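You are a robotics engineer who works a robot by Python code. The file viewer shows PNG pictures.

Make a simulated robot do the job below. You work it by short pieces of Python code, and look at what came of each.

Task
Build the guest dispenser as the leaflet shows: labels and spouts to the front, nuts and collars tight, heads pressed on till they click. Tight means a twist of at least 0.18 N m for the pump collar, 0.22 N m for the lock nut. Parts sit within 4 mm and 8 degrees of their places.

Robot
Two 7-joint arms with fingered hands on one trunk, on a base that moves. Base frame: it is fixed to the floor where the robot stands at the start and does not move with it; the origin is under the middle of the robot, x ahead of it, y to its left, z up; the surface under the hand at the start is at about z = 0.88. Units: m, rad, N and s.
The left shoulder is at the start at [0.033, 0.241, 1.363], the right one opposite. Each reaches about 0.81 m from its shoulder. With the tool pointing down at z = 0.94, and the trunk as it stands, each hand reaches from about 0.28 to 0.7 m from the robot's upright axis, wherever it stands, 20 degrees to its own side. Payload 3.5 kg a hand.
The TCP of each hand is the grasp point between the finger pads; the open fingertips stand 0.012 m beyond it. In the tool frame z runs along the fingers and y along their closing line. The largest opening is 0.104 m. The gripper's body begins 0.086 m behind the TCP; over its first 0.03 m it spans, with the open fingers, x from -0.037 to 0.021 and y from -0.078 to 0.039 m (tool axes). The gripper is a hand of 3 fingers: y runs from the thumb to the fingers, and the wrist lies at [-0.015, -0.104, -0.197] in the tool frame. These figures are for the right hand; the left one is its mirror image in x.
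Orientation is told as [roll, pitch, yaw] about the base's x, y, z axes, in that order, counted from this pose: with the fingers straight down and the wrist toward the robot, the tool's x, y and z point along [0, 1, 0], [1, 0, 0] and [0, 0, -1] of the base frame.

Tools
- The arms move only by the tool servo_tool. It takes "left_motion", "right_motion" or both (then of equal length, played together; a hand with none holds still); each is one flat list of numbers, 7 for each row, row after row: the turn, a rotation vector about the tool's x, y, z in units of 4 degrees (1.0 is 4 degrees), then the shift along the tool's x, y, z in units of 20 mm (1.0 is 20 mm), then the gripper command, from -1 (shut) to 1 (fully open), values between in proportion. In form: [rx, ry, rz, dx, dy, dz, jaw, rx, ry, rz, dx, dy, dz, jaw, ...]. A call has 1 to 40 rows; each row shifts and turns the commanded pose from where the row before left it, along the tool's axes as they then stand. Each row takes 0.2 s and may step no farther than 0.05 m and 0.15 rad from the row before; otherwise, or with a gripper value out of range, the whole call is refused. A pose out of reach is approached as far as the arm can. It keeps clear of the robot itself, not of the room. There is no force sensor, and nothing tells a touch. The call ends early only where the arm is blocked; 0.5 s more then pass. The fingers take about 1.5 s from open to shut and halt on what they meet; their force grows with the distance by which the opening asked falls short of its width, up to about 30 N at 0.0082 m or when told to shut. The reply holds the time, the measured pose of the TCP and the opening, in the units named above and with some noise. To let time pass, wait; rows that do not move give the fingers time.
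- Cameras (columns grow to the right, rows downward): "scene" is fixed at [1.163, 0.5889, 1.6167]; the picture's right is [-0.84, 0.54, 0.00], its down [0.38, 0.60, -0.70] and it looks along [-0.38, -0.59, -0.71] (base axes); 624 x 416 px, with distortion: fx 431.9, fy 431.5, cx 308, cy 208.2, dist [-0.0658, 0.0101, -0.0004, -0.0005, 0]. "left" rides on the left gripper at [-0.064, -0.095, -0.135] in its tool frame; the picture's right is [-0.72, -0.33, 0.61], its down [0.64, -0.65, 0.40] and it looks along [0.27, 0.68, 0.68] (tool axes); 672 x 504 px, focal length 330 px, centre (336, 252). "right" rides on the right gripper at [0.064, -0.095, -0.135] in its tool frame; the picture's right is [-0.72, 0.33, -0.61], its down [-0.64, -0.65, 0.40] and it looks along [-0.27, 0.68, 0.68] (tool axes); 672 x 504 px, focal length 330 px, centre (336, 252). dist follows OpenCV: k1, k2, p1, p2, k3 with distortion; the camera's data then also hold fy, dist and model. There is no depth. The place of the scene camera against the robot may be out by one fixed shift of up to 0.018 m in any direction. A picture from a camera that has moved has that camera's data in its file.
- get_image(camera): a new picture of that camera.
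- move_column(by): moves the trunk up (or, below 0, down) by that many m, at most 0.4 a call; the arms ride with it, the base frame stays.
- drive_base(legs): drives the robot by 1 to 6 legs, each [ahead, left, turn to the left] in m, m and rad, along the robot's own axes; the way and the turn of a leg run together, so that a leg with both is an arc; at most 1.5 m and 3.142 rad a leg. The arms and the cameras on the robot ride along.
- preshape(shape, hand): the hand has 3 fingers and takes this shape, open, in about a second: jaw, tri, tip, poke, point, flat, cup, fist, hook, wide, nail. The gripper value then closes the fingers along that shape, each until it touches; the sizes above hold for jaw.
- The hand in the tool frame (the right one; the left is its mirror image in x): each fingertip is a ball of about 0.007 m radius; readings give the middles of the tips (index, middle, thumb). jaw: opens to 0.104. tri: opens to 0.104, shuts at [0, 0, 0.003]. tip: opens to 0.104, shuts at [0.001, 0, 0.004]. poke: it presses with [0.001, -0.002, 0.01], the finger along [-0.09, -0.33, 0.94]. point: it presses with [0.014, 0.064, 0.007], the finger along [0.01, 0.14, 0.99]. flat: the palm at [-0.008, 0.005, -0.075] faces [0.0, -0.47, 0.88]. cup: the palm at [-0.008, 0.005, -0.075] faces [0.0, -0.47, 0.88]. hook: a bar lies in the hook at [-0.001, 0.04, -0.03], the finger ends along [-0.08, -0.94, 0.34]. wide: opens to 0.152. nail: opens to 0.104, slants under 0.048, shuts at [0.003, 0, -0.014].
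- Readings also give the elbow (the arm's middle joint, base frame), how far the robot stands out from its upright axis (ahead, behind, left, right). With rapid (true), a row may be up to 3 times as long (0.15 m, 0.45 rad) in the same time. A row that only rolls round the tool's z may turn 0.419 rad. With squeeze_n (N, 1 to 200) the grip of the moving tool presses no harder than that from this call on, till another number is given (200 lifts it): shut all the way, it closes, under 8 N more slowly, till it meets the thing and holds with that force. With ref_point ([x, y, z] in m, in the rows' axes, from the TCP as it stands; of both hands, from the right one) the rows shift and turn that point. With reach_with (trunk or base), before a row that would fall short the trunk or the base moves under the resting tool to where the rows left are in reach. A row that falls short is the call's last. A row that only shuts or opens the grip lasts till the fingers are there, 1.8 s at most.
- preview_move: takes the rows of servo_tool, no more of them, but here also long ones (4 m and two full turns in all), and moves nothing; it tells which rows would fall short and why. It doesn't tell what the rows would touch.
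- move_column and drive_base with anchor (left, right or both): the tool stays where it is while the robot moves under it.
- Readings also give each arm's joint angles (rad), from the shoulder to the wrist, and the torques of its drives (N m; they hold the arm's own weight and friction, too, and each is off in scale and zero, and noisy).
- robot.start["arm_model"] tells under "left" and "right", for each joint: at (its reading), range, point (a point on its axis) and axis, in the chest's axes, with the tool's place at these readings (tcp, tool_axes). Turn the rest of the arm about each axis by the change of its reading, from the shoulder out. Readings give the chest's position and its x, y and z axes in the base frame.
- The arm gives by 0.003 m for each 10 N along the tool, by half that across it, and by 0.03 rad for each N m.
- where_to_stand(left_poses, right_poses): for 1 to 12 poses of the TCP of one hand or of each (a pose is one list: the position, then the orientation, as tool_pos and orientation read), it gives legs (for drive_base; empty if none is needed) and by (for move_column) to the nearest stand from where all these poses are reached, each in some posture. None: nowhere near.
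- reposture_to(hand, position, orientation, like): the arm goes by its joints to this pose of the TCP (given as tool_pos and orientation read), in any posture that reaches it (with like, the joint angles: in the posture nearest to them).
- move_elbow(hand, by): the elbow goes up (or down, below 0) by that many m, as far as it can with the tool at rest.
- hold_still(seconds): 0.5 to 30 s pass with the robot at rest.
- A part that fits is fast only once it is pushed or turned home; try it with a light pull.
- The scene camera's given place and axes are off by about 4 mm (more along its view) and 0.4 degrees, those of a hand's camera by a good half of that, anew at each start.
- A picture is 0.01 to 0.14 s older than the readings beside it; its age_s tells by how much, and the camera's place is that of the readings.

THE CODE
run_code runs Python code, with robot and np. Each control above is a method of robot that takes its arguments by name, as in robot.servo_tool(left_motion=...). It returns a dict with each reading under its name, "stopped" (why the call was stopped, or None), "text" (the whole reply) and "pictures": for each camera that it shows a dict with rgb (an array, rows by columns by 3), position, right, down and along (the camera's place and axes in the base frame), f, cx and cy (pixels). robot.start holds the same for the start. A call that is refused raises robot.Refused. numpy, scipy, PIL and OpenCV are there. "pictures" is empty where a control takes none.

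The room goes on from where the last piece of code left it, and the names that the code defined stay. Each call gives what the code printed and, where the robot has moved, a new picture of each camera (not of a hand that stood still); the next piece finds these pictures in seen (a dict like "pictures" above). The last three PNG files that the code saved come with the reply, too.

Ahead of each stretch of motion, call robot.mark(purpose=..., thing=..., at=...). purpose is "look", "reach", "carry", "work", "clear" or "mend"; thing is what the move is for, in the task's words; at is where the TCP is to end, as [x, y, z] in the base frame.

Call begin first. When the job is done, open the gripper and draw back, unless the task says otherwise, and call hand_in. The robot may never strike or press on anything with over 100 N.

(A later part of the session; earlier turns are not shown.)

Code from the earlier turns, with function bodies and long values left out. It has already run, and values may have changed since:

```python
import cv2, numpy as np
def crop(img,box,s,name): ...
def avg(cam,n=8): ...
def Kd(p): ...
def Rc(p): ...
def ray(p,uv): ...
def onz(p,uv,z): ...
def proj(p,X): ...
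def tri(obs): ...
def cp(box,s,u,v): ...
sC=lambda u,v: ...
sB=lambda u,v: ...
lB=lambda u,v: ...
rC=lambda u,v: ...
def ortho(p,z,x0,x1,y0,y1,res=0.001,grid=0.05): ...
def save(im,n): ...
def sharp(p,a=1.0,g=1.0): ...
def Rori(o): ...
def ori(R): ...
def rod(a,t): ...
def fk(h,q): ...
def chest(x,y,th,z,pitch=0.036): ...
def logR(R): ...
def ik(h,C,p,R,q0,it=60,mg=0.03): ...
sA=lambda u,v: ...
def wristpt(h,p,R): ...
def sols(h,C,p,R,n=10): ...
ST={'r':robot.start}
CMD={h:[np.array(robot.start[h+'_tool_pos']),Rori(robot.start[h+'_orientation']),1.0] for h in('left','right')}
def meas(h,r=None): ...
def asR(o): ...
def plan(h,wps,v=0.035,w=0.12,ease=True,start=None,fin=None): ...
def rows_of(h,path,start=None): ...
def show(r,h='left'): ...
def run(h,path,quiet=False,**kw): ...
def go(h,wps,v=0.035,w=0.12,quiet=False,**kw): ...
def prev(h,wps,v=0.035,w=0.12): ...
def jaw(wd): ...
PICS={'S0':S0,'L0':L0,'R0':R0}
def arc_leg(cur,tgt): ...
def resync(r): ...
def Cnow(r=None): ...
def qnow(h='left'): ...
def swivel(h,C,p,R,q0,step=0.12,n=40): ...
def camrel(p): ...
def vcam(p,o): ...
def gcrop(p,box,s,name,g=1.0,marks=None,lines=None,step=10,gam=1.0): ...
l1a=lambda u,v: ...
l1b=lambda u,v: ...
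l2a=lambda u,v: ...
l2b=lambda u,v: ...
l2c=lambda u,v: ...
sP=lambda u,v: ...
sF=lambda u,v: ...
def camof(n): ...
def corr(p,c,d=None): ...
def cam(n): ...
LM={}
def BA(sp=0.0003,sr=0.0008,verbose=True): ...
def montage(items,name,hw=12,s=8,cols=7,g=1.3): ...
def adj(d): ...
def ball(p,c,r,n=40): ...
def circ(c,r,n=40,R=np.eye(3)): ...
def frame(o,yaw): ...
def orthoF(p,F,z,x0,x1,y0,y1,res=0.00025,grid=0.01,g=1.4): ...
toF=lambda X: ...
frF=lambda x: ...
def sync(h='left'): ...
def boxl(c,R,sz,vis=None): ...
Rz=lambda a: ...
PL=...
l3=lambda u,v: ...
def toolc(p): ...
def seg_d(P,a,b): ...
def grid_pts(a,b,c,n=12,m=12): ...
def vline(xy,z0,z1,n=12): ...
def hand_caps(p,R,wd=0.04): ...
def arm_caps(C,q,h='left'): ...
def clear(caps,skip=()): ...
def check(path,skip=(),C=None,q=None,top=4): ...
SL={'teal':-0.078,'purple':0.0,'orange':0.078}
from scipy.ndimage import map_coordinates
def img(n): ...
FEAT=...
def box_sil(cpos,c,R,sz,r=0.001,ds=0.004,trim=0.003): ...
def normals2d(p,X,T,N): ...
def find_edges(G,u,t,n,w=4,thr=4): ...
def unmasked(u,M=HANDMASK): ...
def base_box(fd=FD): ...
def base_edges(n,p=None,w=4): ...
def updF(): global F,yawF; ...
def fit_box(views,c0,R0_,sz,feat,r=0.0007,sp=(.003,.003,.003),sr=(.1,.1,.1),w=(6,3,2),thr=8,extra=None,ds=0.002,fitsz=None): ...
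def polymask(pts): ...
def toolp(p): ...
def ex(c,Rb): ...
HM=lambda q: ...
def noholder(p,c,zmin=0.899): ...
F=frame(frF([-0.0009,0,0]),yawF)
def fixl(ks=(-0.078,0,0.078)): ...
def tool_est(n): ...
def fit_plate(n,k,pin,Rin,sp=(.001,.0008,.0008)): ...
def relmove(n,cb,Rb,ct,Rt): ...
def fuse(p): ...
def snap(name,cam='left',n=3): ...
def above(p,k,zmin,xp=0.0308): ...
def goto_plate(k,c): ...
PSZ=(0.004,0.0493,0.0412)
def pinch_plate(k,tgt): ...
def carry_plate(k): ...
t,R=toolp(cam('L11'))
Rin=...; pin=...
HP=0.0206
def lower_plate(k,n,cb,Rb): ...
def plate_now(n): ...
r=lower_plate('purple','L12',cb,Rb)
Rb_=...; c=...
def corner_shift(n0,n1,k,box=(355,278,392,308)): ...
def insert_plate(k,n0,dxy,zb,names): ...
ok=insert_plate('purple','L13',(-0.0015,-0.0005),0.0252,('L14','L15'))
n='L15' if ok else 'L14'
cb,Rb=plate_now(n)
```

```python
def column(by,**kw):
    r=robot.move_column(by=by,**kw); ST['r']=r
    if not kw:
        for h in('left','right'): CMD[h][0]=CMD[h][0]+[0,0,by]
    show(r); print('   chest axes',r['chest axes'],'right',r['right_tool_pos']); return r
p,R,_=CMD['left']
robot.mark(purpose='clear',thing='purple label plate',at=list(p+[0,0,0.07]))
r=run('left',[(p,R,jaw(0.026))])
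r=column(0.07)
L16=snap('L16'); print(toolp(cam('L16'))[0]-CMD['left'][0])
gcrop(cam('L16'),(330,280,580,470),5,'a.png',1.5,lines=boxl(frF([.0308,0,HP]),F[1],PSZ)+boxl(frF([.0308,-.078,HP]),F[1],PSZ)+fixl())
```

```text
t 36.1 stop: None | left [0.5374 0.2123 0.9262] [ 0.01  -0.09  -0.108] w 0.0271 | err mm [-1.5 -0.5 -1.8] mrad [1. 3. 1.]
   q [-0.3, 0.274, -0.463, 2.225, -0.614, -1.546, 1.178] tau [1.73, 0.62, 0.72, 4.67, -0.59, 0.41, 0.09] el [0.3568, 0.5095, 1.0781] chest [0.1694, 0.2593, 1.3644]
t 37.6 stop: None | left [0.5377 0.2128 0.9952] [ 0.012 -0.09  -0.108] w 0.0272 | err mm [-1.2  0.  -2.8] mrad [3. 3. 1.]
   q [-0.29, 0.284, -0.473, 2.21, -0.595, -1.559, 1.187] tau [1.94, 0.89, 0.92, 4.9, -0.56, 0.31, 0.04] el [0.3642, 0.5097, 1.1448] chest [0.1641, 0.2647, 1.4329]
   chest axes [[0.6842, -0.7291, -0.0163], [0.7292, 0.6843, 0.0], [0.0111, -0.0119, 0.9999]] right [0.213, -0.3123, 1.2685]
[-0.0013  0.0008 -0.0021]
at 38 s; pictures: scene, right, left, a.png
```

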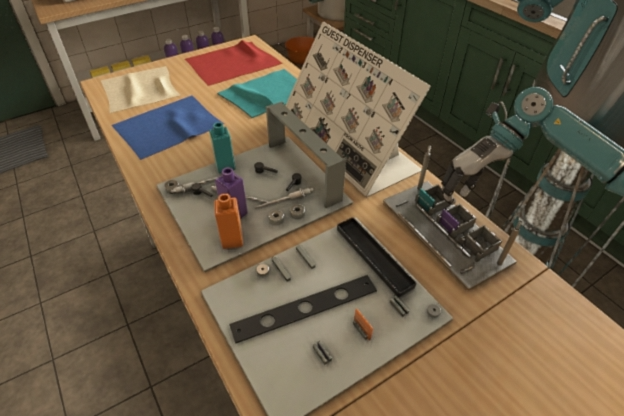

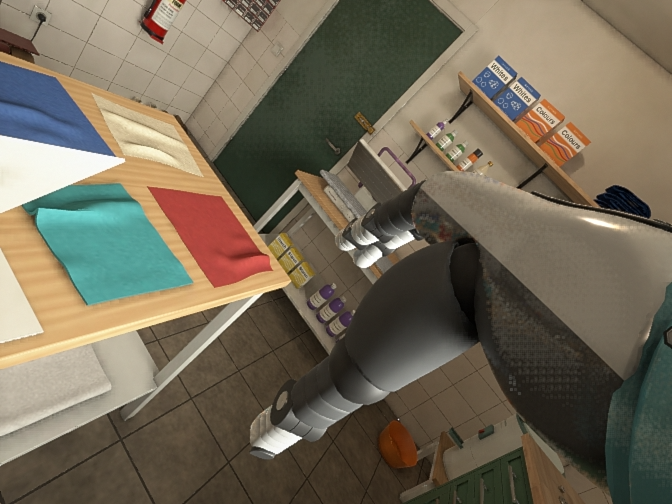

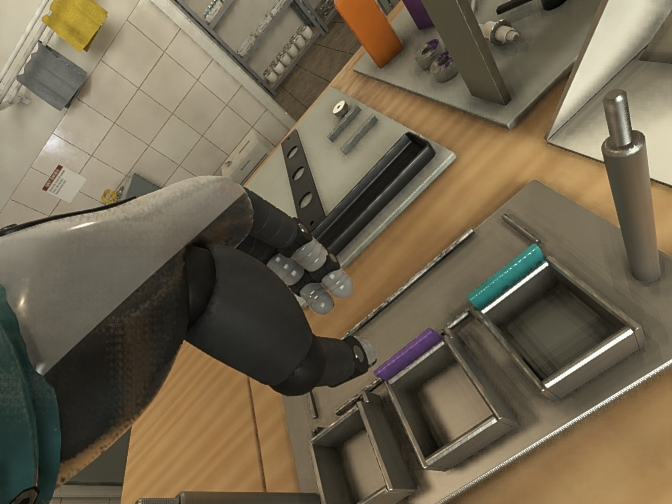

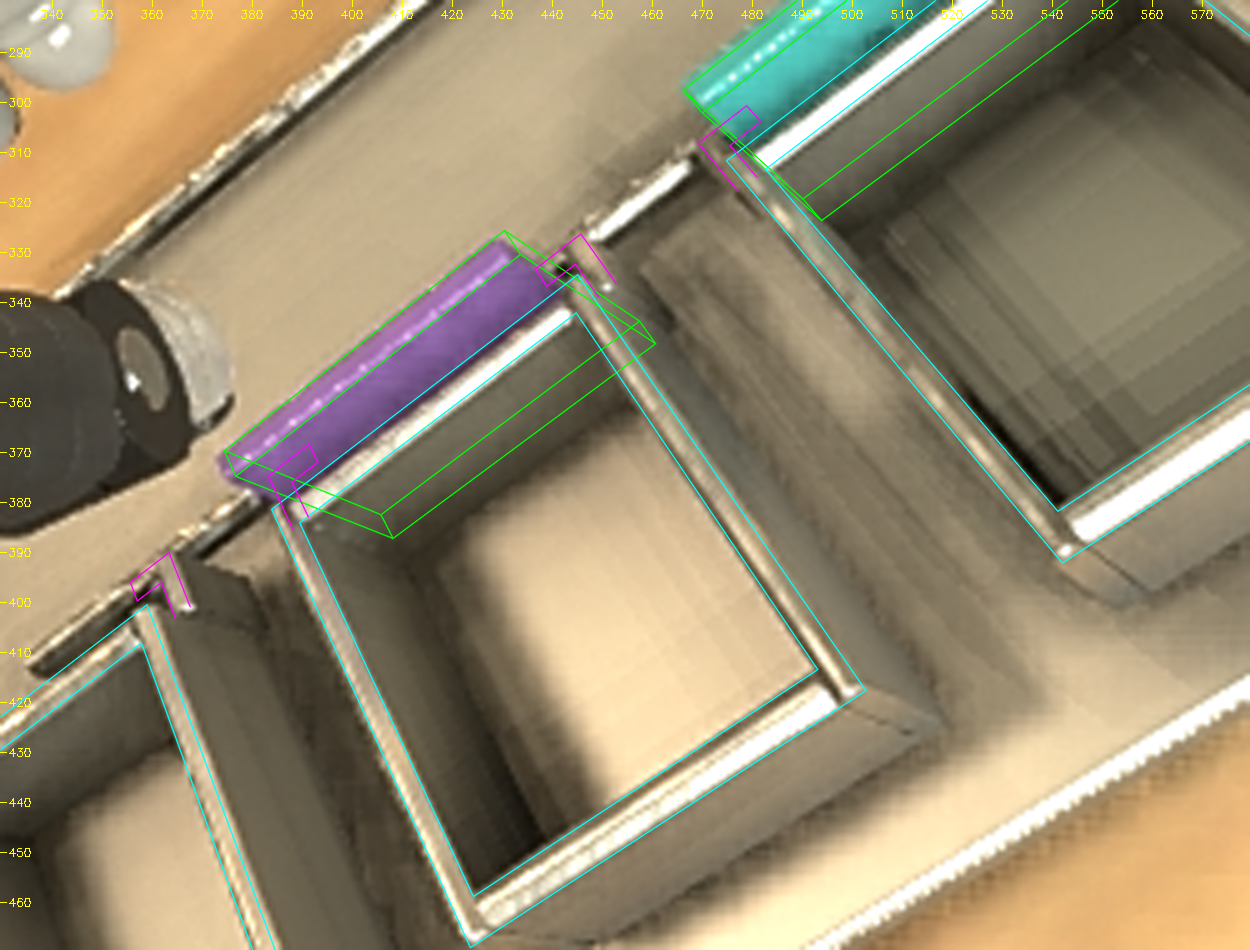

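```python
o=[0,-0.07,-0.015]; BIAS=np.array([-0.001,0.0,-0.0023]); PL['orange']=np.array([0.8585,0.3109,0.9080])
g=PL['orange']+np.array([0.0006,-0.0008,0.0205])-BIAS
wp=[([0.70,0.26,1.0],[0,-0.07,-0.05],jaw(0.028)),(g+[-0.02,-0.005,0.05],o,jaw(0.028)),(g+[0,0,0.022],o,jaw(0.026))]
path=plan('left',wp,v=0.045); check(path); tx=robot.preview_move(left_motion=rows_of('left',path))['text']; print(tx)
robot.mark(purpose='reach',thing='orange label plate',at=list(g)); r=run('left',path)
L17=snap('L17'); c_=cam('L17'); print(toolp(c_)[0]-CMD['left'][0])
gcrop(c_,(290,250,450,400),7,'a.png',1.3,lines=boxl(PL['orange'],Rz(-0.015),PSZ))
```

```text
clearance [((0.09, 3), ('fore', 'postL')), ((0.097, 2), ('body', 'postL')), ((0.103, 2), ('palm', 'postL')), ((0.103, 2), ('th', 'postL'))] q end [ 0.14  0.63 -0.05  1.32  0.1  -0.95  0.89]
every row is in reach
left fingertips at the last pose, as now bent (base frame): [[0.879, 0.305, 0.948], [0.879, 0.321, 0.948], [0.838, 0.31, 0.947]]
t 39.8 stop: None | left [0.8585 0.3112 0.9506] [ 0.002 -0.065 -0.017] w 0.0245 | err mm [-1.6  1.1 -2.2] mrad [ 2.  5. -2.]
   q [0.14, 0.618, -0.031, 1.316, 0.093, -0.949, 0.878] tau [7.07, 7.27, 3.78, 4.06, -0.41, 0.69, 0.14] el [0.5181, 0.4908, 1.1942] chest [0.1637, 0.2651, 1.4334]
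[-0.0022  0.0003 -0.0012]
at 40 s; pictures: scene, left, a.png
```

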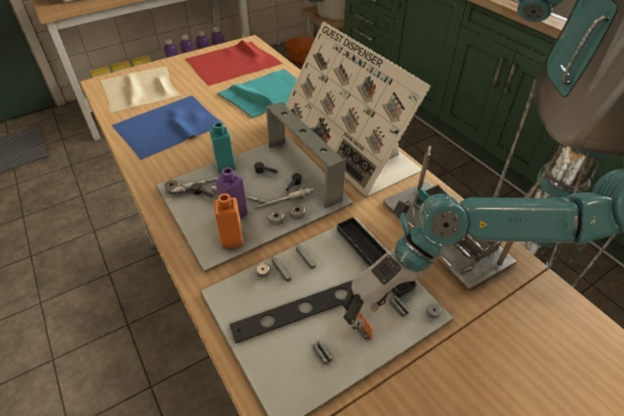

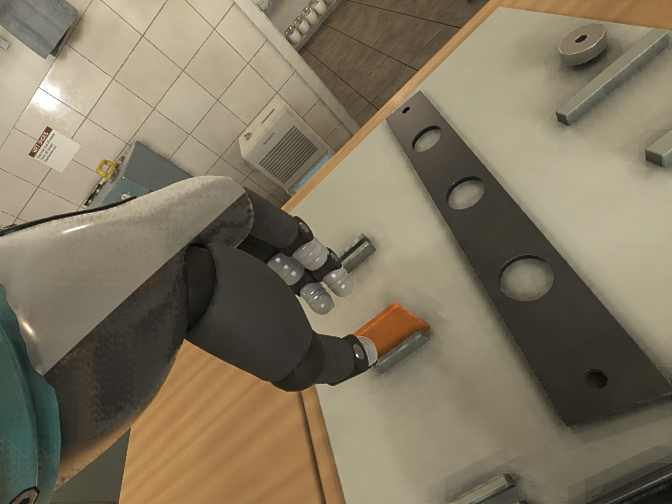

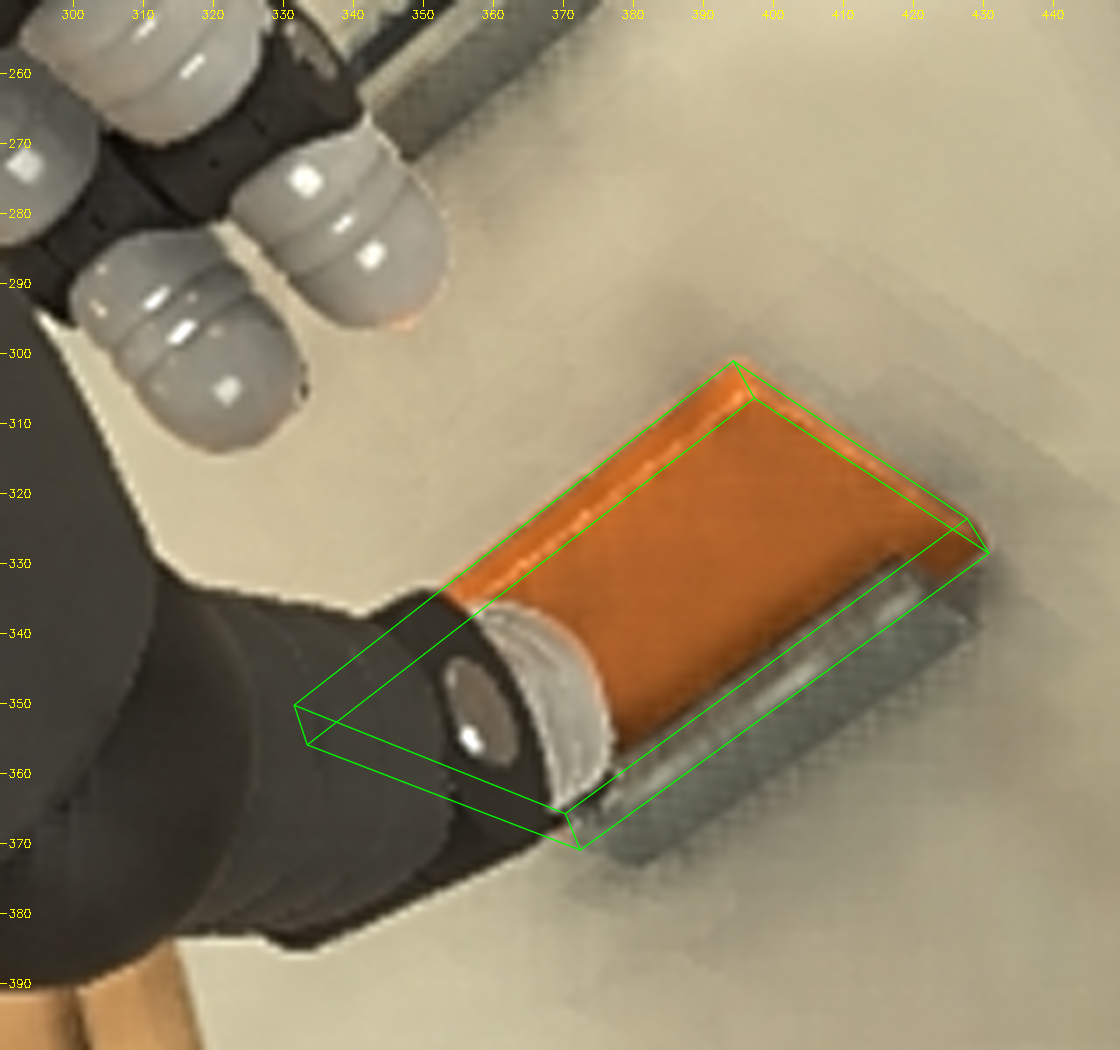

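```python
def carry_plate(k,yaw=-0.07):
    s=frF([0.034,SL[k],0]); p0=CMD['left'][0]; o=[0,-0.07,yaw]
    path=plan('left',[(p0+[0,0,0.028],None)],v=0.012,ease=False)
    path+=plan('left',[([p0[0]-0.06,p0[1]-0.01,0.99],o),([s[0]+0.045,s[1],0.985],o),([s[0]+0.002,s[1],0.972],o)],v=0.045,start=path[-1])
    check(path); tx=robot.preview_move(left_motion=rows_of('left',path))['text']; print(tx)
    if 'short' in tx: return False
    robot.mark(purpose='carry',thing=k+' label plate',at=[s[0],s[1],0.93]); r=run('left',path); print(r['left_fingertips']); return True
r=pinch_plate('orange',np.array([0.8585,0.3100,0.9285]))
L18=snap('L18'); t,R=toolp(cam('L18')); pin=R.T@(PL['orange']-t); Rin=R.T@Rz(-0.015); print(t,pin)
gcrop(cam('L18'),(300,270,460,400),6,'b.png',1.3,lines=boxl(t+R@pin,R@Rin,PSZ))
if 0.0005<r['left_grip_width']<0.006 and carry_plate('orange'):
    L19=snap('L19'); pin,Rin,cb,Rb=fit_plate('L19','orange',pin,Rin)
    gcrop(cam('L19'),(290,240,500,440),6,'a.png',1.5,lines=boxl(cb,Rb,PSZ)+fixl())
```

```text
t 41.9 stop: None | left [0.8591 0.3099 0.9273] [ 0.002 -0.067 -0.017] w 0.0 | err mm [-1.6  0.2 -2.4] mrad [ 2.  3. -2.]
   q [0.168, 0.583, -0.051, 1.211, 0.054, -0.867, 0.887] tau [7.87, 7.05, 3.21, 3.81, -0.31, 0.62, 0.09] el [0.5185, 0.4793, 1.19] chest [0.1639, 0.265, 1.4334]
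[[-0.0062, 0.0075, 0.0038], [0.0112, 0.0069, 0.0045], [0.0001, -0.0063, 0.0028]]
[0.8587 0.3099 0.9269] [ 0.001  -0.0015  0.0189]
at 42 s; pictures: scene, left, b.png
```

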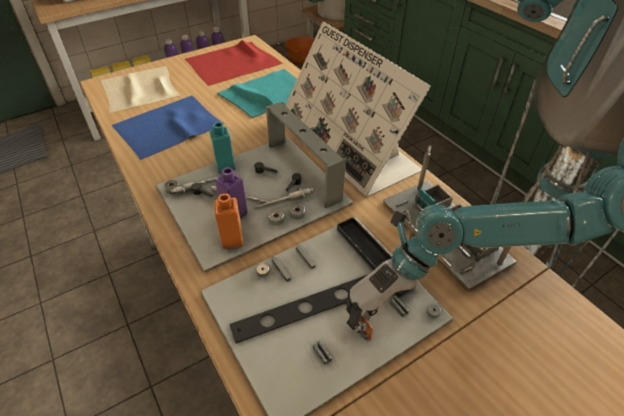

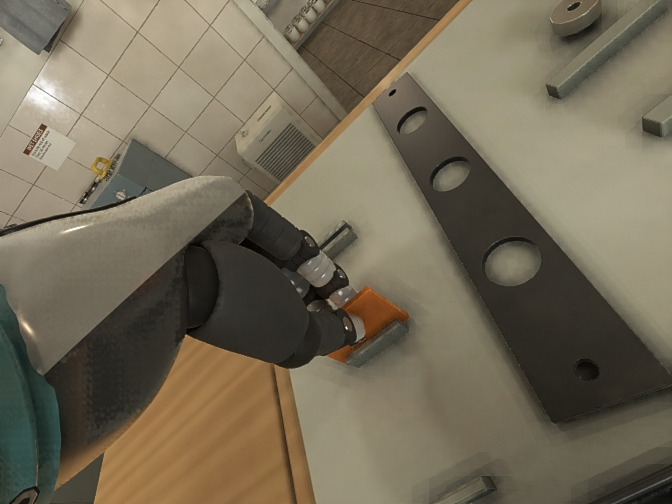

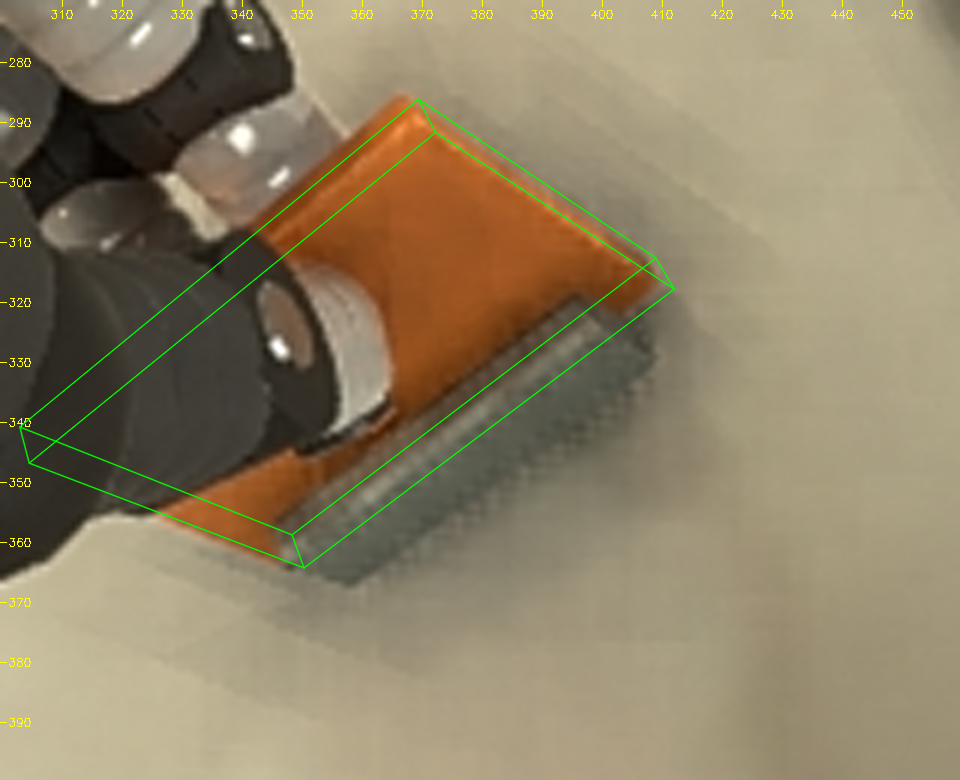

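```python
pin=pin+[0.0006,0.001,0]
if carry_plate('orange'):
    L19=snap('L19'); pin,Rin,cb,Rb=fit_plate('L19','orange',pin,Rin)
    gcrop(cam('L19'),(290,240,500,440),6,'a.png',1.5,lines=boxl(cb,Rb,PSZ)+fixl())
```

```text
clearance [((0.033, 12), ('th', 'postL')), ((0.037, 11), ('body', 'postL')), ((0.038, 12), ('palm', 'postL')), ((0.049, 12), ('mid', 'postL'))] q end [-0.56  0.34 -0.24  2.26 -0.52 -1.33  1.21]
every row is in reach
left fingertips at the last pose, as now bent (base frame): [[0.555, 0.285, 0.967], [0.556, 0.302, 0.967], [0.541, 0.292, 0.967]]
t 44.7 stop: None | left [0.5514 0.2923 0.9731] [ 0.004 -0.066 -0.069] w 0.0 | err mm [2.1 0.2 1.1] mrad [4. 4. 1.]
   q [-0.548, 0.358, -0.25, 2.262, -0.508, -1.349, 1.22] tau [-0.83, 2.03, 1.38, 4.61, -0.54, 0.48, 0.14] el [0.3374, 0.5773, 1.1786] chest [0.1637, 0.265, 1.4326]
[[-0.0062, 0.0075, 0.0038], [0.01, 0.0069, 0.0037], [0.0005, -0.0061, 0.003]]
fit n [56] mad 0.05 dx mm [-0.2  0.1  0.1] drot deg [-0.1  1.8  1.8] sd [0.4 0.3 0.6] [0.4 0.8 0.4] size [ 4.  49.4 41.3]
 plate in F [0.0376 0.0801 0.0663] [0.1 1.8 2.2] bottom [0.037  0.0801 0.0463] in tool [ 0.0016 -0.0007  0.0187]
at 45 s; pictures: scene, left, a.png
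```

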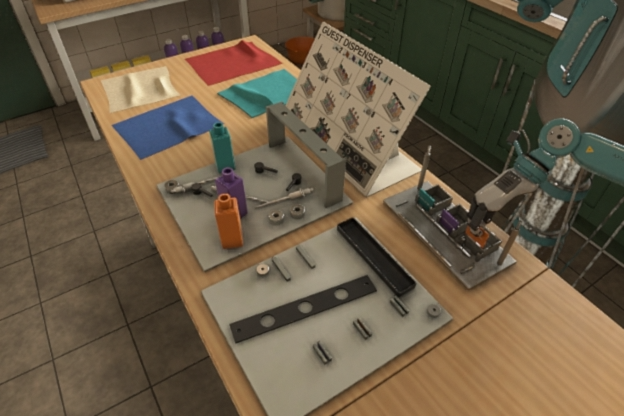

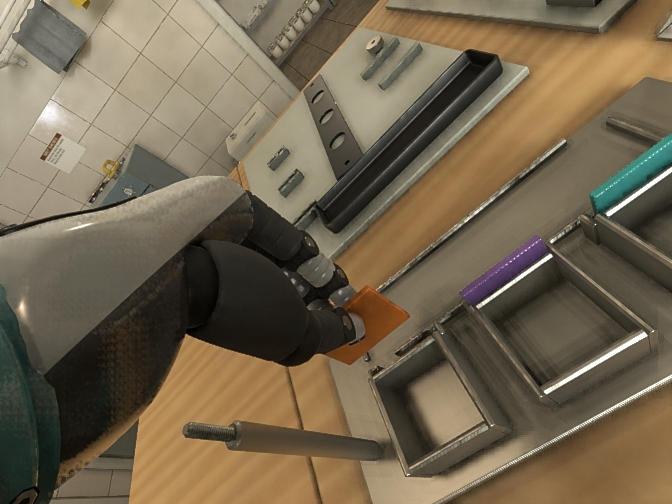

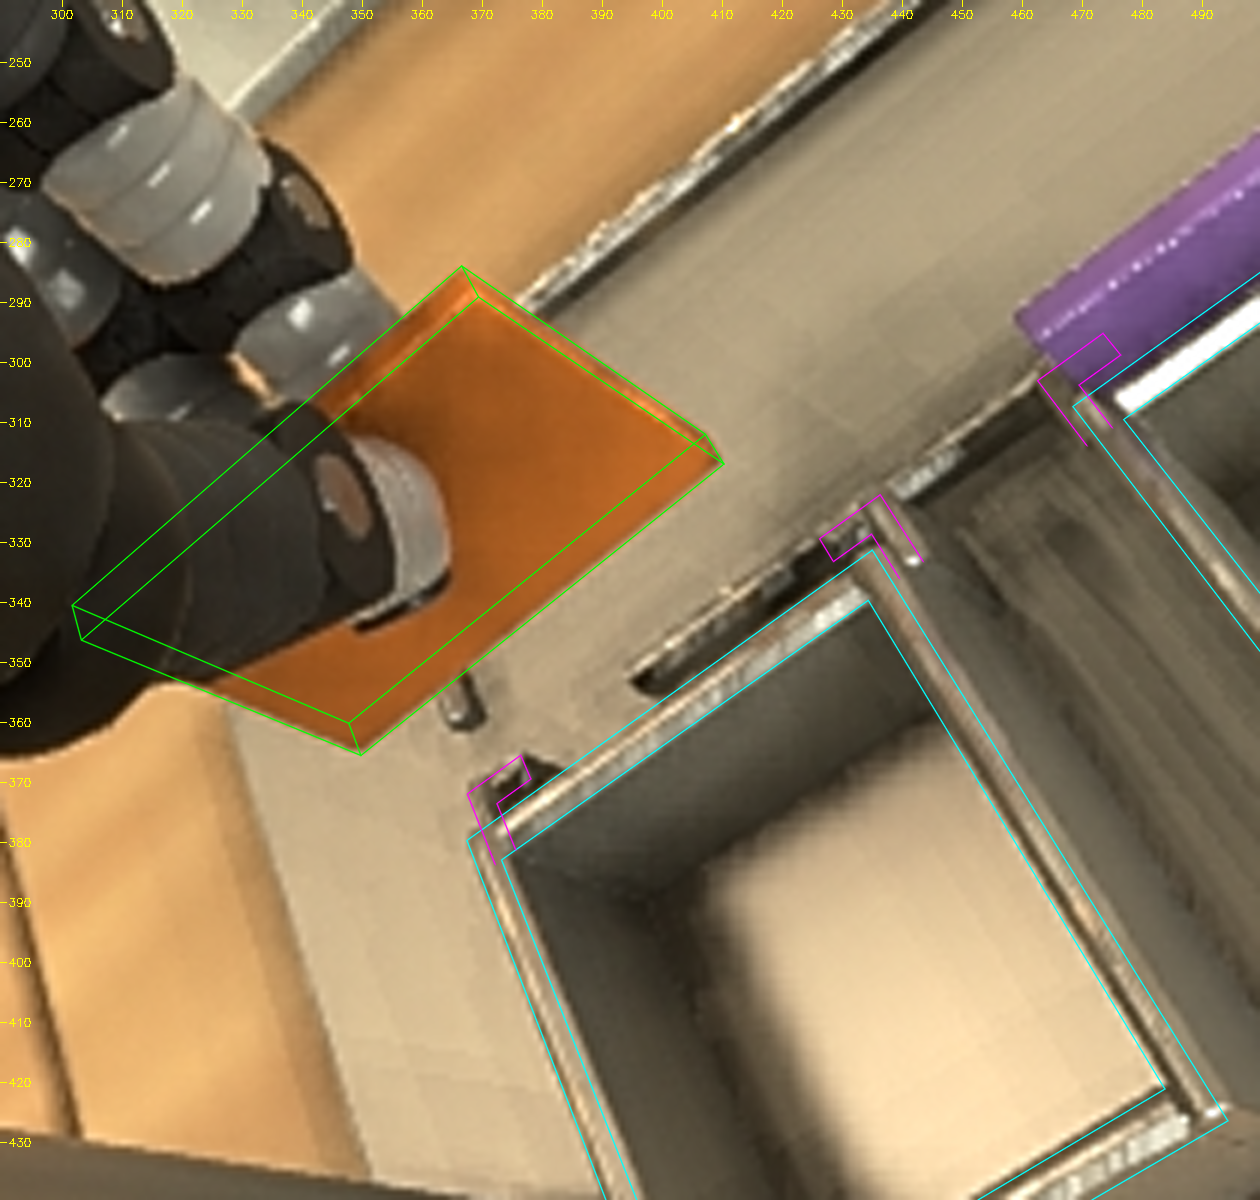

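```python
k='orange'
p1,R1_=relmove('L19',cb,Rb,frF([0.034,SL[k],0.037+HP]),F[1]); p2,R2_=relmove('L19',cb,Rb,frF([0.0332,SL[k],0.0275+HP]),F[1])
path=plan('left',[(p1,R1_)],v=0.006,w=0.06,ease=False); path+=plan('left',[(p2,R2_)],v=0.005,start=path[-1],ease=False)
check(path); r=run('left',path); print(r['left_fingertips'])
L20=snap('L20'); cb,Rb=plate_now('L20')
gcrop(cam('L20'),(300,270,460,400),8,'a.png',1.5,lines=boxl(cb,Rb,PSZ)+fixl())
```

```text
clearance [((0.025, 4), ('palm', 'postL')), ((0.03, 4), ('body', 'postL')), ((0.034, 1), ('th', 'postL')), ((0.045, 3), ('mid', 'postL'))] q end [-0.57  0.36 -0.28  2.2  -0.58 -1.25  1.28]
t 45.9 stop: None | left [0.5448 0.2909 0.9537] [ 0.002 -0.1   -0.107] w 0.0 | err mm [ 0.7  0.5 -0. ] mrad [3. 1. 1.]
   q [-0.572, 0.353, -0.283, 2.189, -0.586, -1.246, 1.272] tau [-1.09, 1.12, 1.06, 4.5, -0.56, 0.42, 0.12] el [0.3303, 0.5804, 1.181] chest [0.1639, 0.265, 1.4326]
[[-0.0062, 0.0075, 0.0038], [0.01, 0.0069, 0.0037], [0.0005, -0.0061, 0.003]]
 plate bottom in F [0.0321 0.0784 0.0258] [-0.  -0.1 -0. ]
at 46 s; pictures: scene, left, a.png
```

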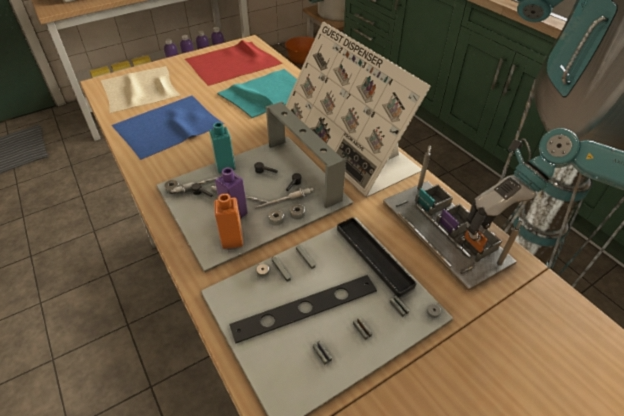

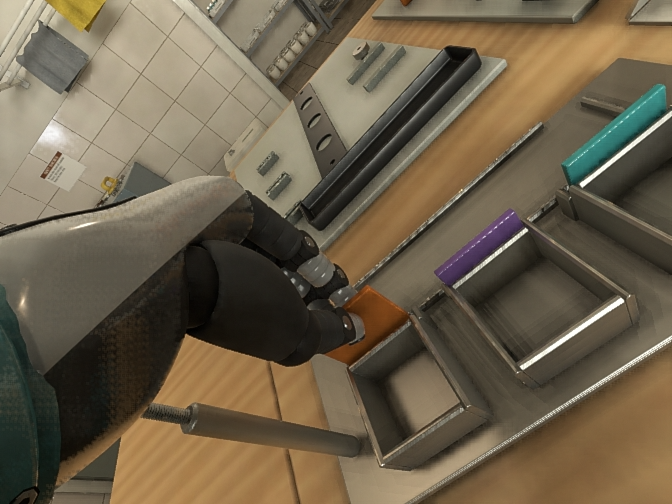

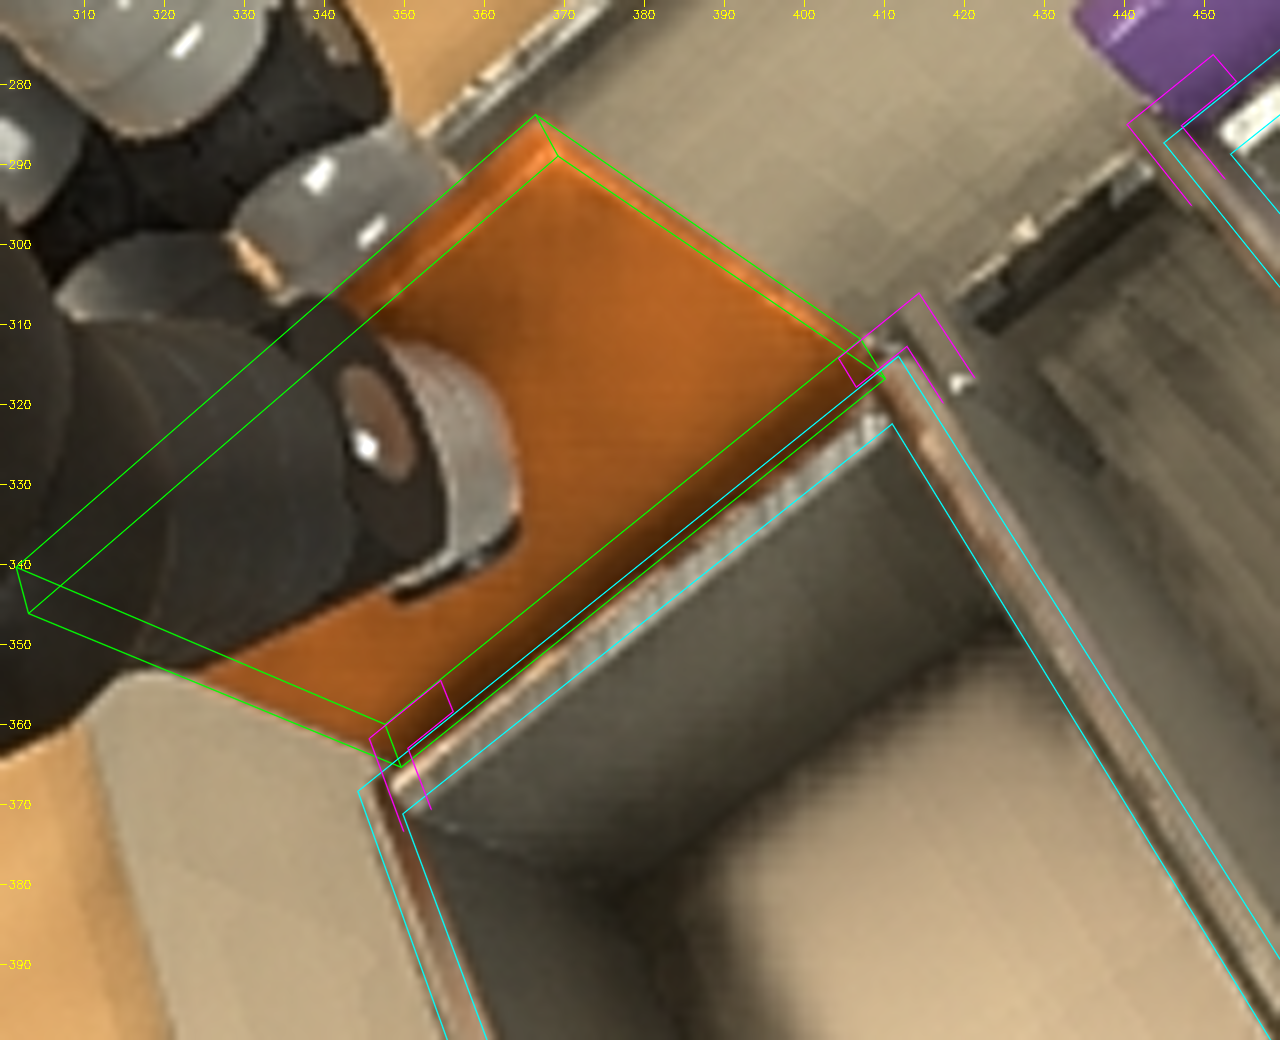

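```python
ok=insert_plate('orange','L20',(-0.0015,0.0),0.0248,('L21','L22'))
n='L22' if ok else 'L21'; cb,Rb=plate_now(n)
gcrop(cam(n),(300,250,470,400),7,'a.png',1.5,lines=boxl(cb,Rb,PSZ)+fixl())
```

```text
t 47.1 stop: None | left [0.5427 0.2882 0.946 ] [ 0.    -0.102 -0.109] w 0.0 | err mm [ 0.1 -2.4  1.3] mrad [ 1. -0. -1.]
   q [-0.571, 0.344, -0.288, 2.164, -0.6, -1.225, 1.286] tau [-2.5, 1.78, 1.27, 2.05, 0.01, -0.48, -0.05] el [0.3289, 0.5764, 1.1788] chest [0.1636, 0.2645, 1.4327]
shift px [0.4684 0.3941] [[-0.0062, 0.0075, 0.0038], [0.01, 0.0069, 0.0037], [0.0005, -0.0061, 0.003]]
 plate bottom in F [0.0307 0.0759 0.0193] [-0.2 -0.2 -0.1]
t 48.6 stop: None | left [0.5423 0.2903 0.9282] [ 0.001 -0.102 -0.108] w 0.0 | err mm [-0.3 -0.3  0.8] mrad [ 2. -0. -0.]
   q [-0.562, 0.33, -0.291, 2.091, -0.621, -1.175, 1.318] tau [-0.92, 0.68, 0.47, 3.34, -0.15, 0.36, 0.08] el [0.326, 0.5763, 1.1774] chest [0.164, 0.2643, 1.4341]
[[-0.0062, 0.0075, 0.0038], [0.0105, 0.007, 0.0039], [0.0005, -0.0061, 0.003]]
 plate bottom in F [0.0303 0.0774 0.0008] [-0.1 -0.2 -0.1]
 plate bottom in F [0.0303 0.0774 0.0008] [-0.1 -0.2 -0.1]
at 49 s; pictures: scene, left, a.png
```

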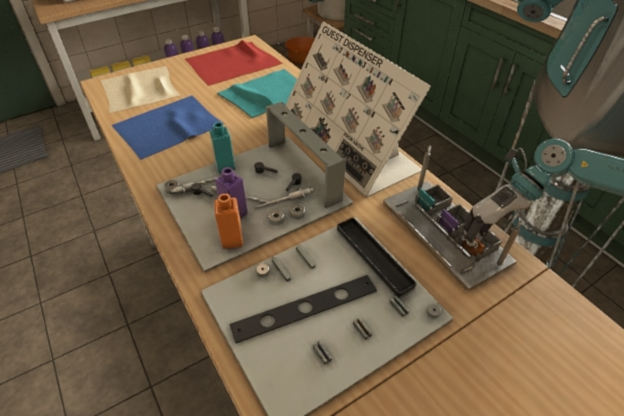

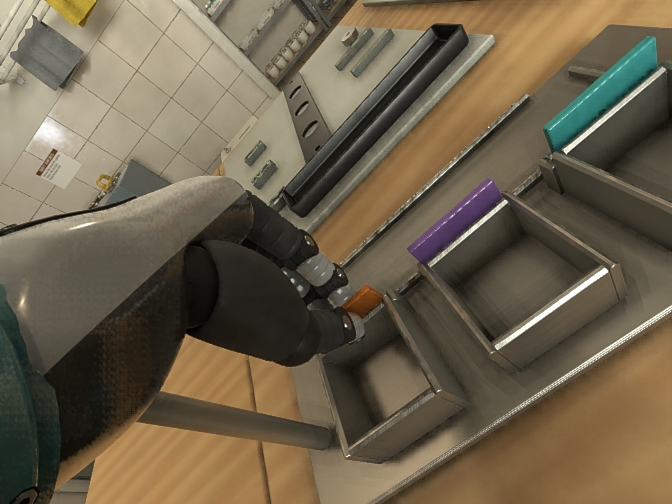

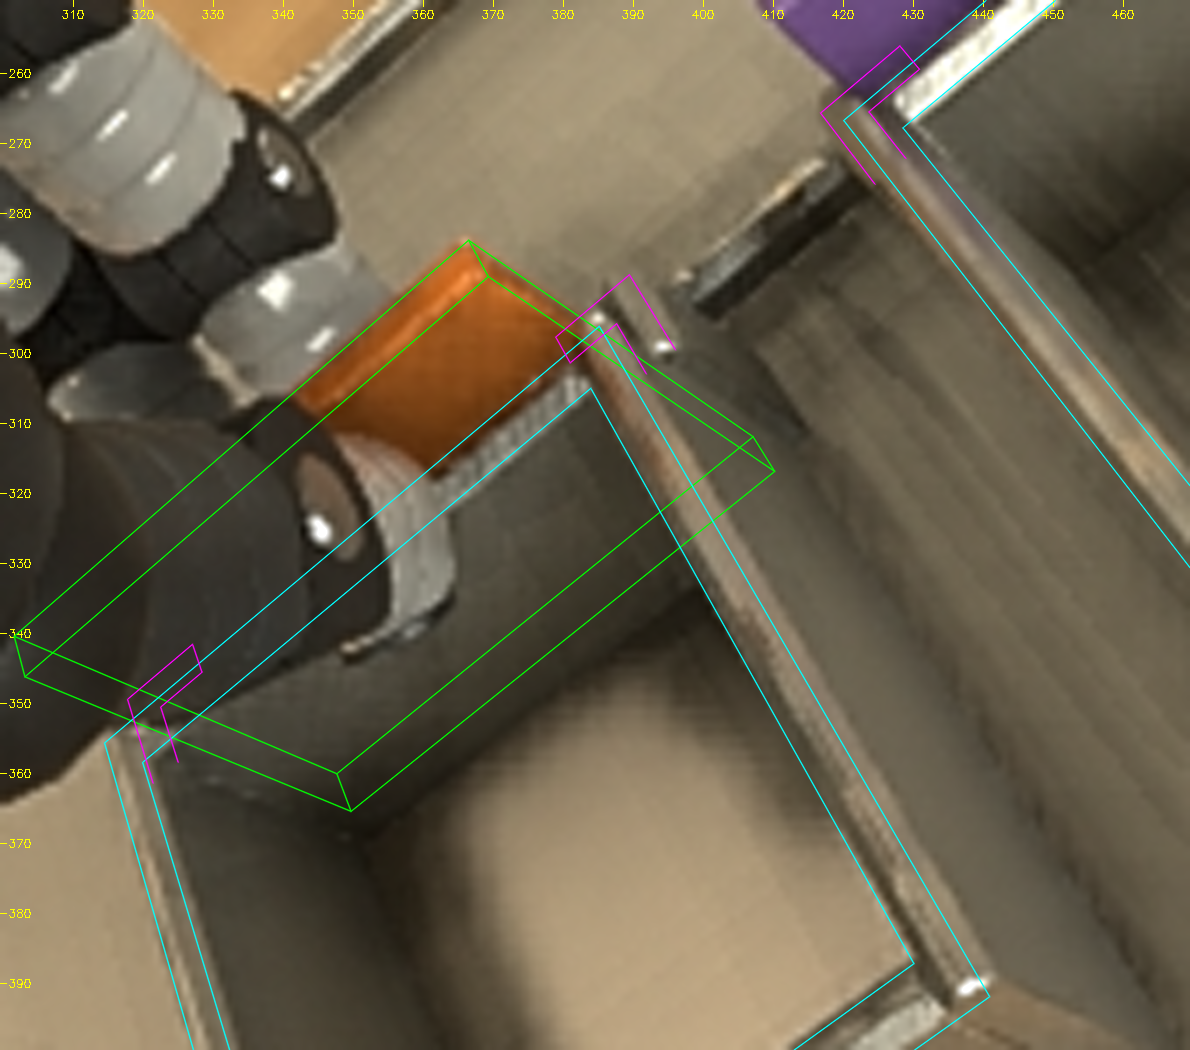

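```python
p,R,_=CMD['left']
robot.mark(purpose='clear',thing='orange label plate',at=[0.62,0.26,1.04])
path=[(p+[0,0,-0.001],R,-1),(p+[0,0,-0.001],R,jaw(0.024))]
path+=plan('left',[(p+[0.002,-0.001,0.03],None,jaw(0.026)),(p+[0.02,-0.01,0.07],[0,-0.05,-0.15],jaw(0.035))],v=0.03,start=path[-1])
check(path); r=run('left',path)
L23=snap('L23'); S23=snap('S23','scene',8)
gcrop(cam('L23'),(330,200,672,504),3,'a.png',1.5,lines=sum([boxl(frF([.0308,y,HP]),F[1],PSZ) for y in(-.078,0,.078)],[])+fixl())
BSZ=(0.045,0.045,0.112)
BT={'teal':[LM['tealtop'].copy(),0.0],'purple':[LM['purtop'].copy(),0.7],'orange':[LM['ortop'].copy(),0.0]}
ims=[]
for n,b,s in(('S0',(200,110,260,255),6),('R1',(0,15,200,220),4),('L1',(255,85,385,240),5)):
    L=[]
    for k,(c,y) in BT.items(): L+=boxl([c[0],c[1],0.887+0.056],Rz(y),BSZ)+[circ(c,0.0115)]
    im=gcrop(cam(n),b,s,None,1.3,lines=L); ims.append(cv2.copyMakeBorder(im,0,880-im.shape[0],0,0,0))
save(np.hstack(ims),'b.png')
```

```text
clearance [((0.014, 1), ('palm', 'postL')), ((0.025, 1), ('body', 'postL')), ((0.032, 1), ('wrist', 'postL')), ((0.033, 2), ('th', 'postL'))] q end [-0.51  0.41 -0.22  2.33 -0.39 -1.39  1.11]
t 51.1 stop: None | left [0.5626 0.2798 0.996 ] [-0.001 -0.046 -0.15 ] w 0.0343 | err mm [-0.  -0.8 -1.4] mrad [-0.  4. -0.]
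   q [-0.499, 0.407, -0.216, 2.327, -0.382, -1.393, 1.11] tau [0.54, 2.29, 1.48, 4.54, -0.57, 0.45, 0.08] el [0.3585, 0.576, 1.1778] chest [0.1645, 0.2643, 1.434]
at 51 s; pictures: scene, left, a.png, b.png
```

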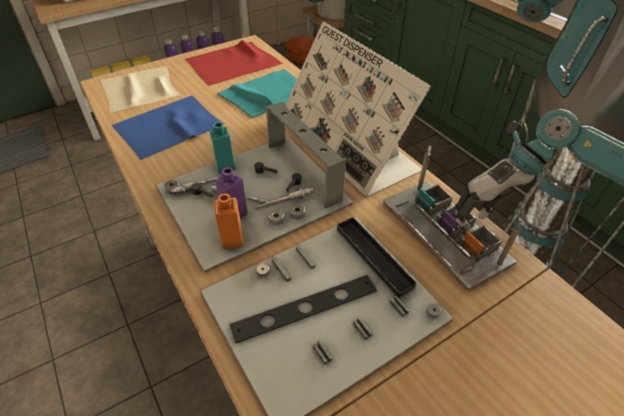

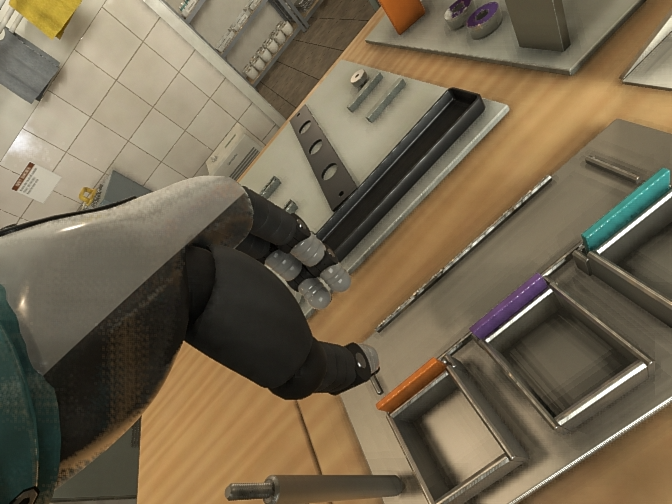

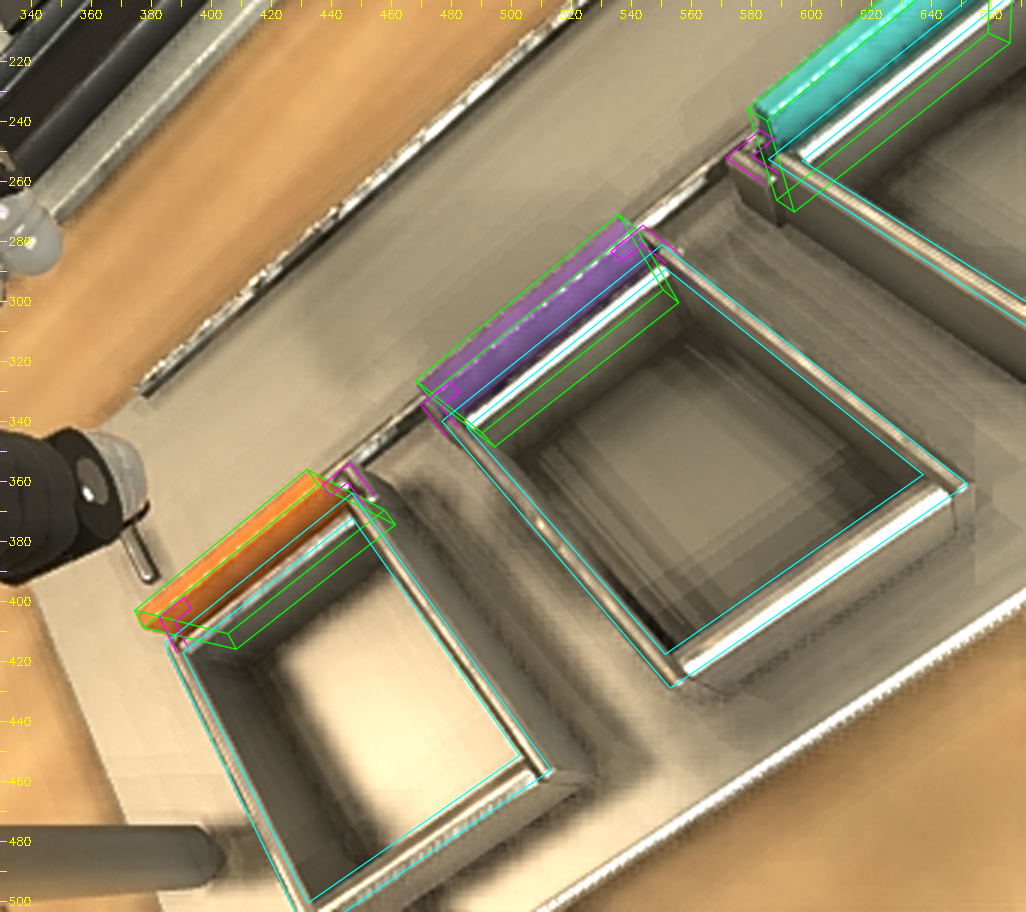

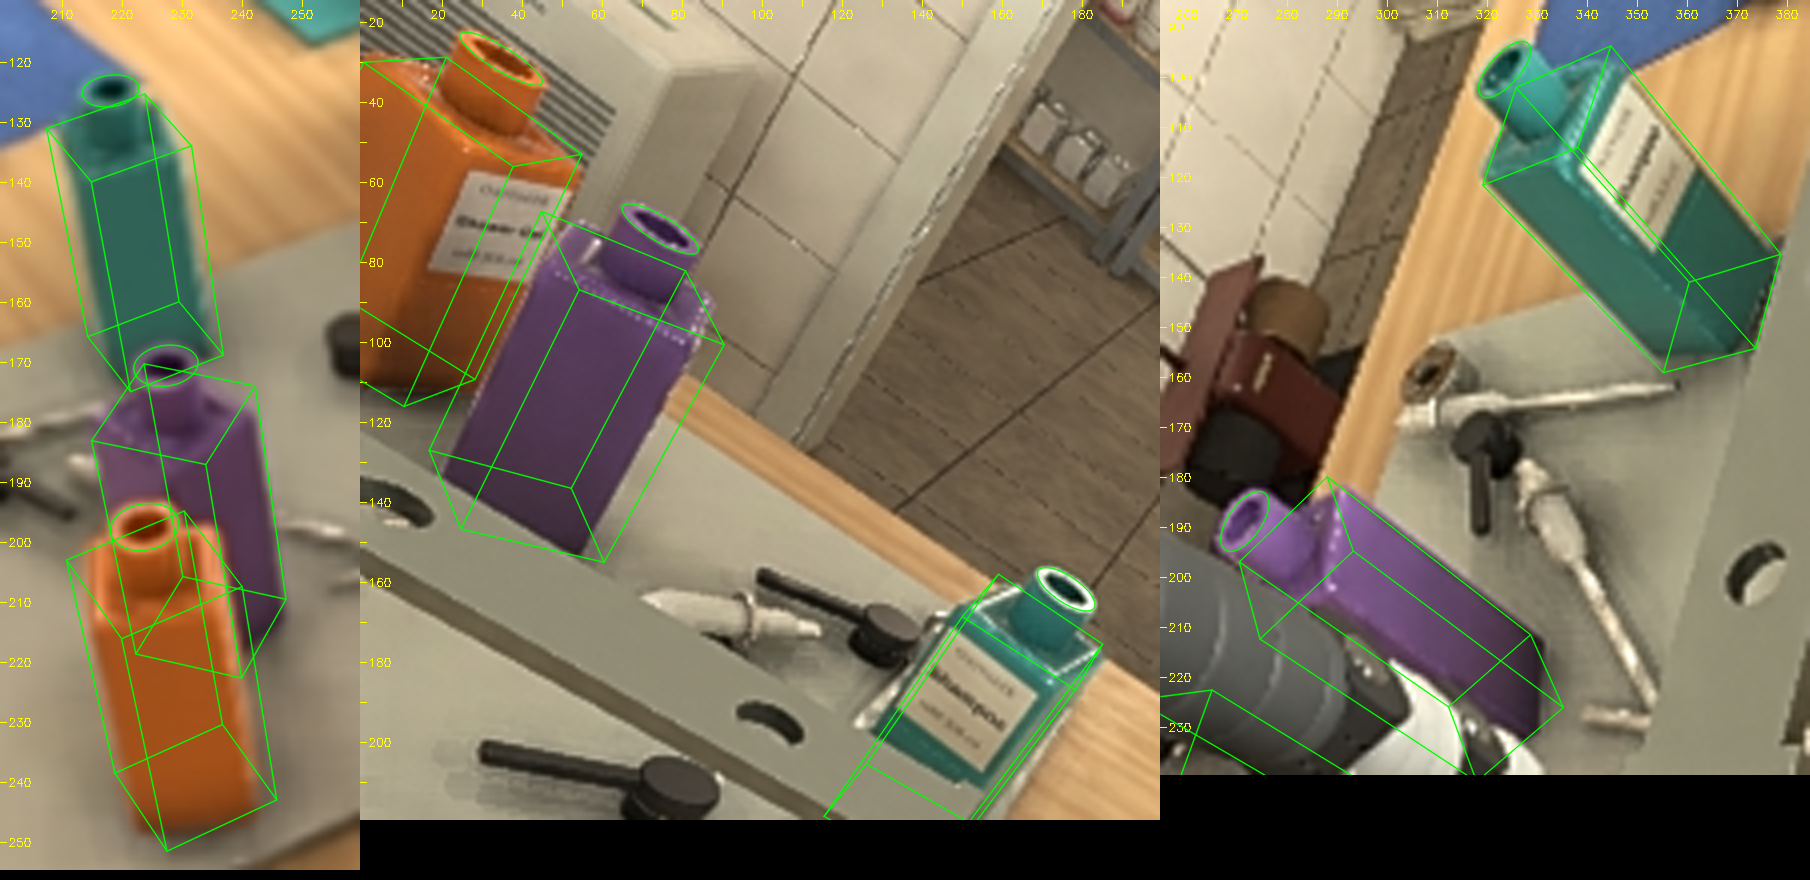

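```python
import io,contextlib
def score_box(k,c,yaw,vs,sz):
    sc=0
    for n in vs:
        p=cam(n);R=Rz(yaw);P,T,N=box_sil(p['position'],c,R,sz,0.003,0.004,0.004);u,t,nn=normals2d(p,c+P@R.T,T@R.T,N@R.T);G=FEAT[k](img(n))
        f=lambda q:map_coordinates(G,[q[:,1],q[:,0]],order=1,mode='nearest'); sc+=np.clip(f(u-1.2*nn)-f(u+1.2*nn),-25,25).mean()
    return sc
VS={'teal':['S0','L1','L2'],'purple':['S0','R0','R1','L1','L0'],'orange':['S0','R0','R1','L0']}
BOT={}
for k in VS:
    c=np.r_[BT[k][0][:2],0.887+0.056]; ys=np.arange(-0.78,0.79,0.04); y=ys[np.argmax([score_box(k,c,y,VS[k],(0.044,0.044,0.112)) for y in ys])]
    c,Rb,qs=fit_box([(n,cam(n),None) for n in VS[k]],c,Rz(y),(0.044,0.044,0.112),k,r=0.003,sp=(.001,.001,.003),sr=(.003,.003,.1),w=(2,2,2),ds=0.003,fitsz=(.003,.003,.004))
    BOT[k]=(c,Rb); print(k,c,np.degrees(logR(Rb)))
ims=[]
for n,b,s in(('S0',(200,110,260,255),6),('R1',(0,15,200,220),4),('L1',(255,85,385,240),5)):
    L=[]
    for k,(c,Rb) in BOT.items(): L+=boxl(c,Rb,(0.044,0.044,0.112))
    im=gcrop(cam(n),b,s,None,1.3,lines=L); ims.append(cv2.copyMakeBorder(im,0,880-im.shape[0],0,0,0))
save(np.hstack(ims),'b.png')
W0=frame([0,0,0],0)
a=orthoF(cam('S0'),W0,0.896,0.68,1.07,-0.32,0.03,0.0005,0.02,1.4); b=orthoF(cam('L1'),W0,0.896,0.68,1.07,-0.32,0.03,0.0005,0.02,1.3)
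save(np.hstack([a,b]),'a.png')
```

```text
fit n [102, 114, 97] mad 0.21 dx mm [-0.   0.4  1.3] drot deg [ 0.  -0.  -0.5] sd [0.1 0.2 0.2] [0.1 0.1 0.5] size [ 43.9  44.9 110.6]
teal [ 0.8672 -0.2644  0.9443] [  0.0287  -0.0166 -13.1386]
fit n [72, 94, 106, 59, 51] mad 0.22 dx mm [1.3 0.1 1.6] drot deg [ 0.1 -0.1  0.3] sd [0.1 0.1 0.2] [0.1 0.2 0.3] size [ 44.8  45.1 108.8]
purple [ 0.9246 -0.0935  0.9446] [ 0.1214 -0.1128 15.2083]
fit n [118, 91, 41, 92] mad 0.21 dx mm [0.3 0.4 0.7] drot deg [ 0.  -0.2 -1.3] sd [0.1 0.1 0.1] [0.1 0.2 0.4] size [ 45.8  44.7 110.9]
orange [ 0.9662 -0.0218  0.9437] [ -0.0238  -0.2135 -23.0637]
at 51 s; pictures: b.png, a.png
```

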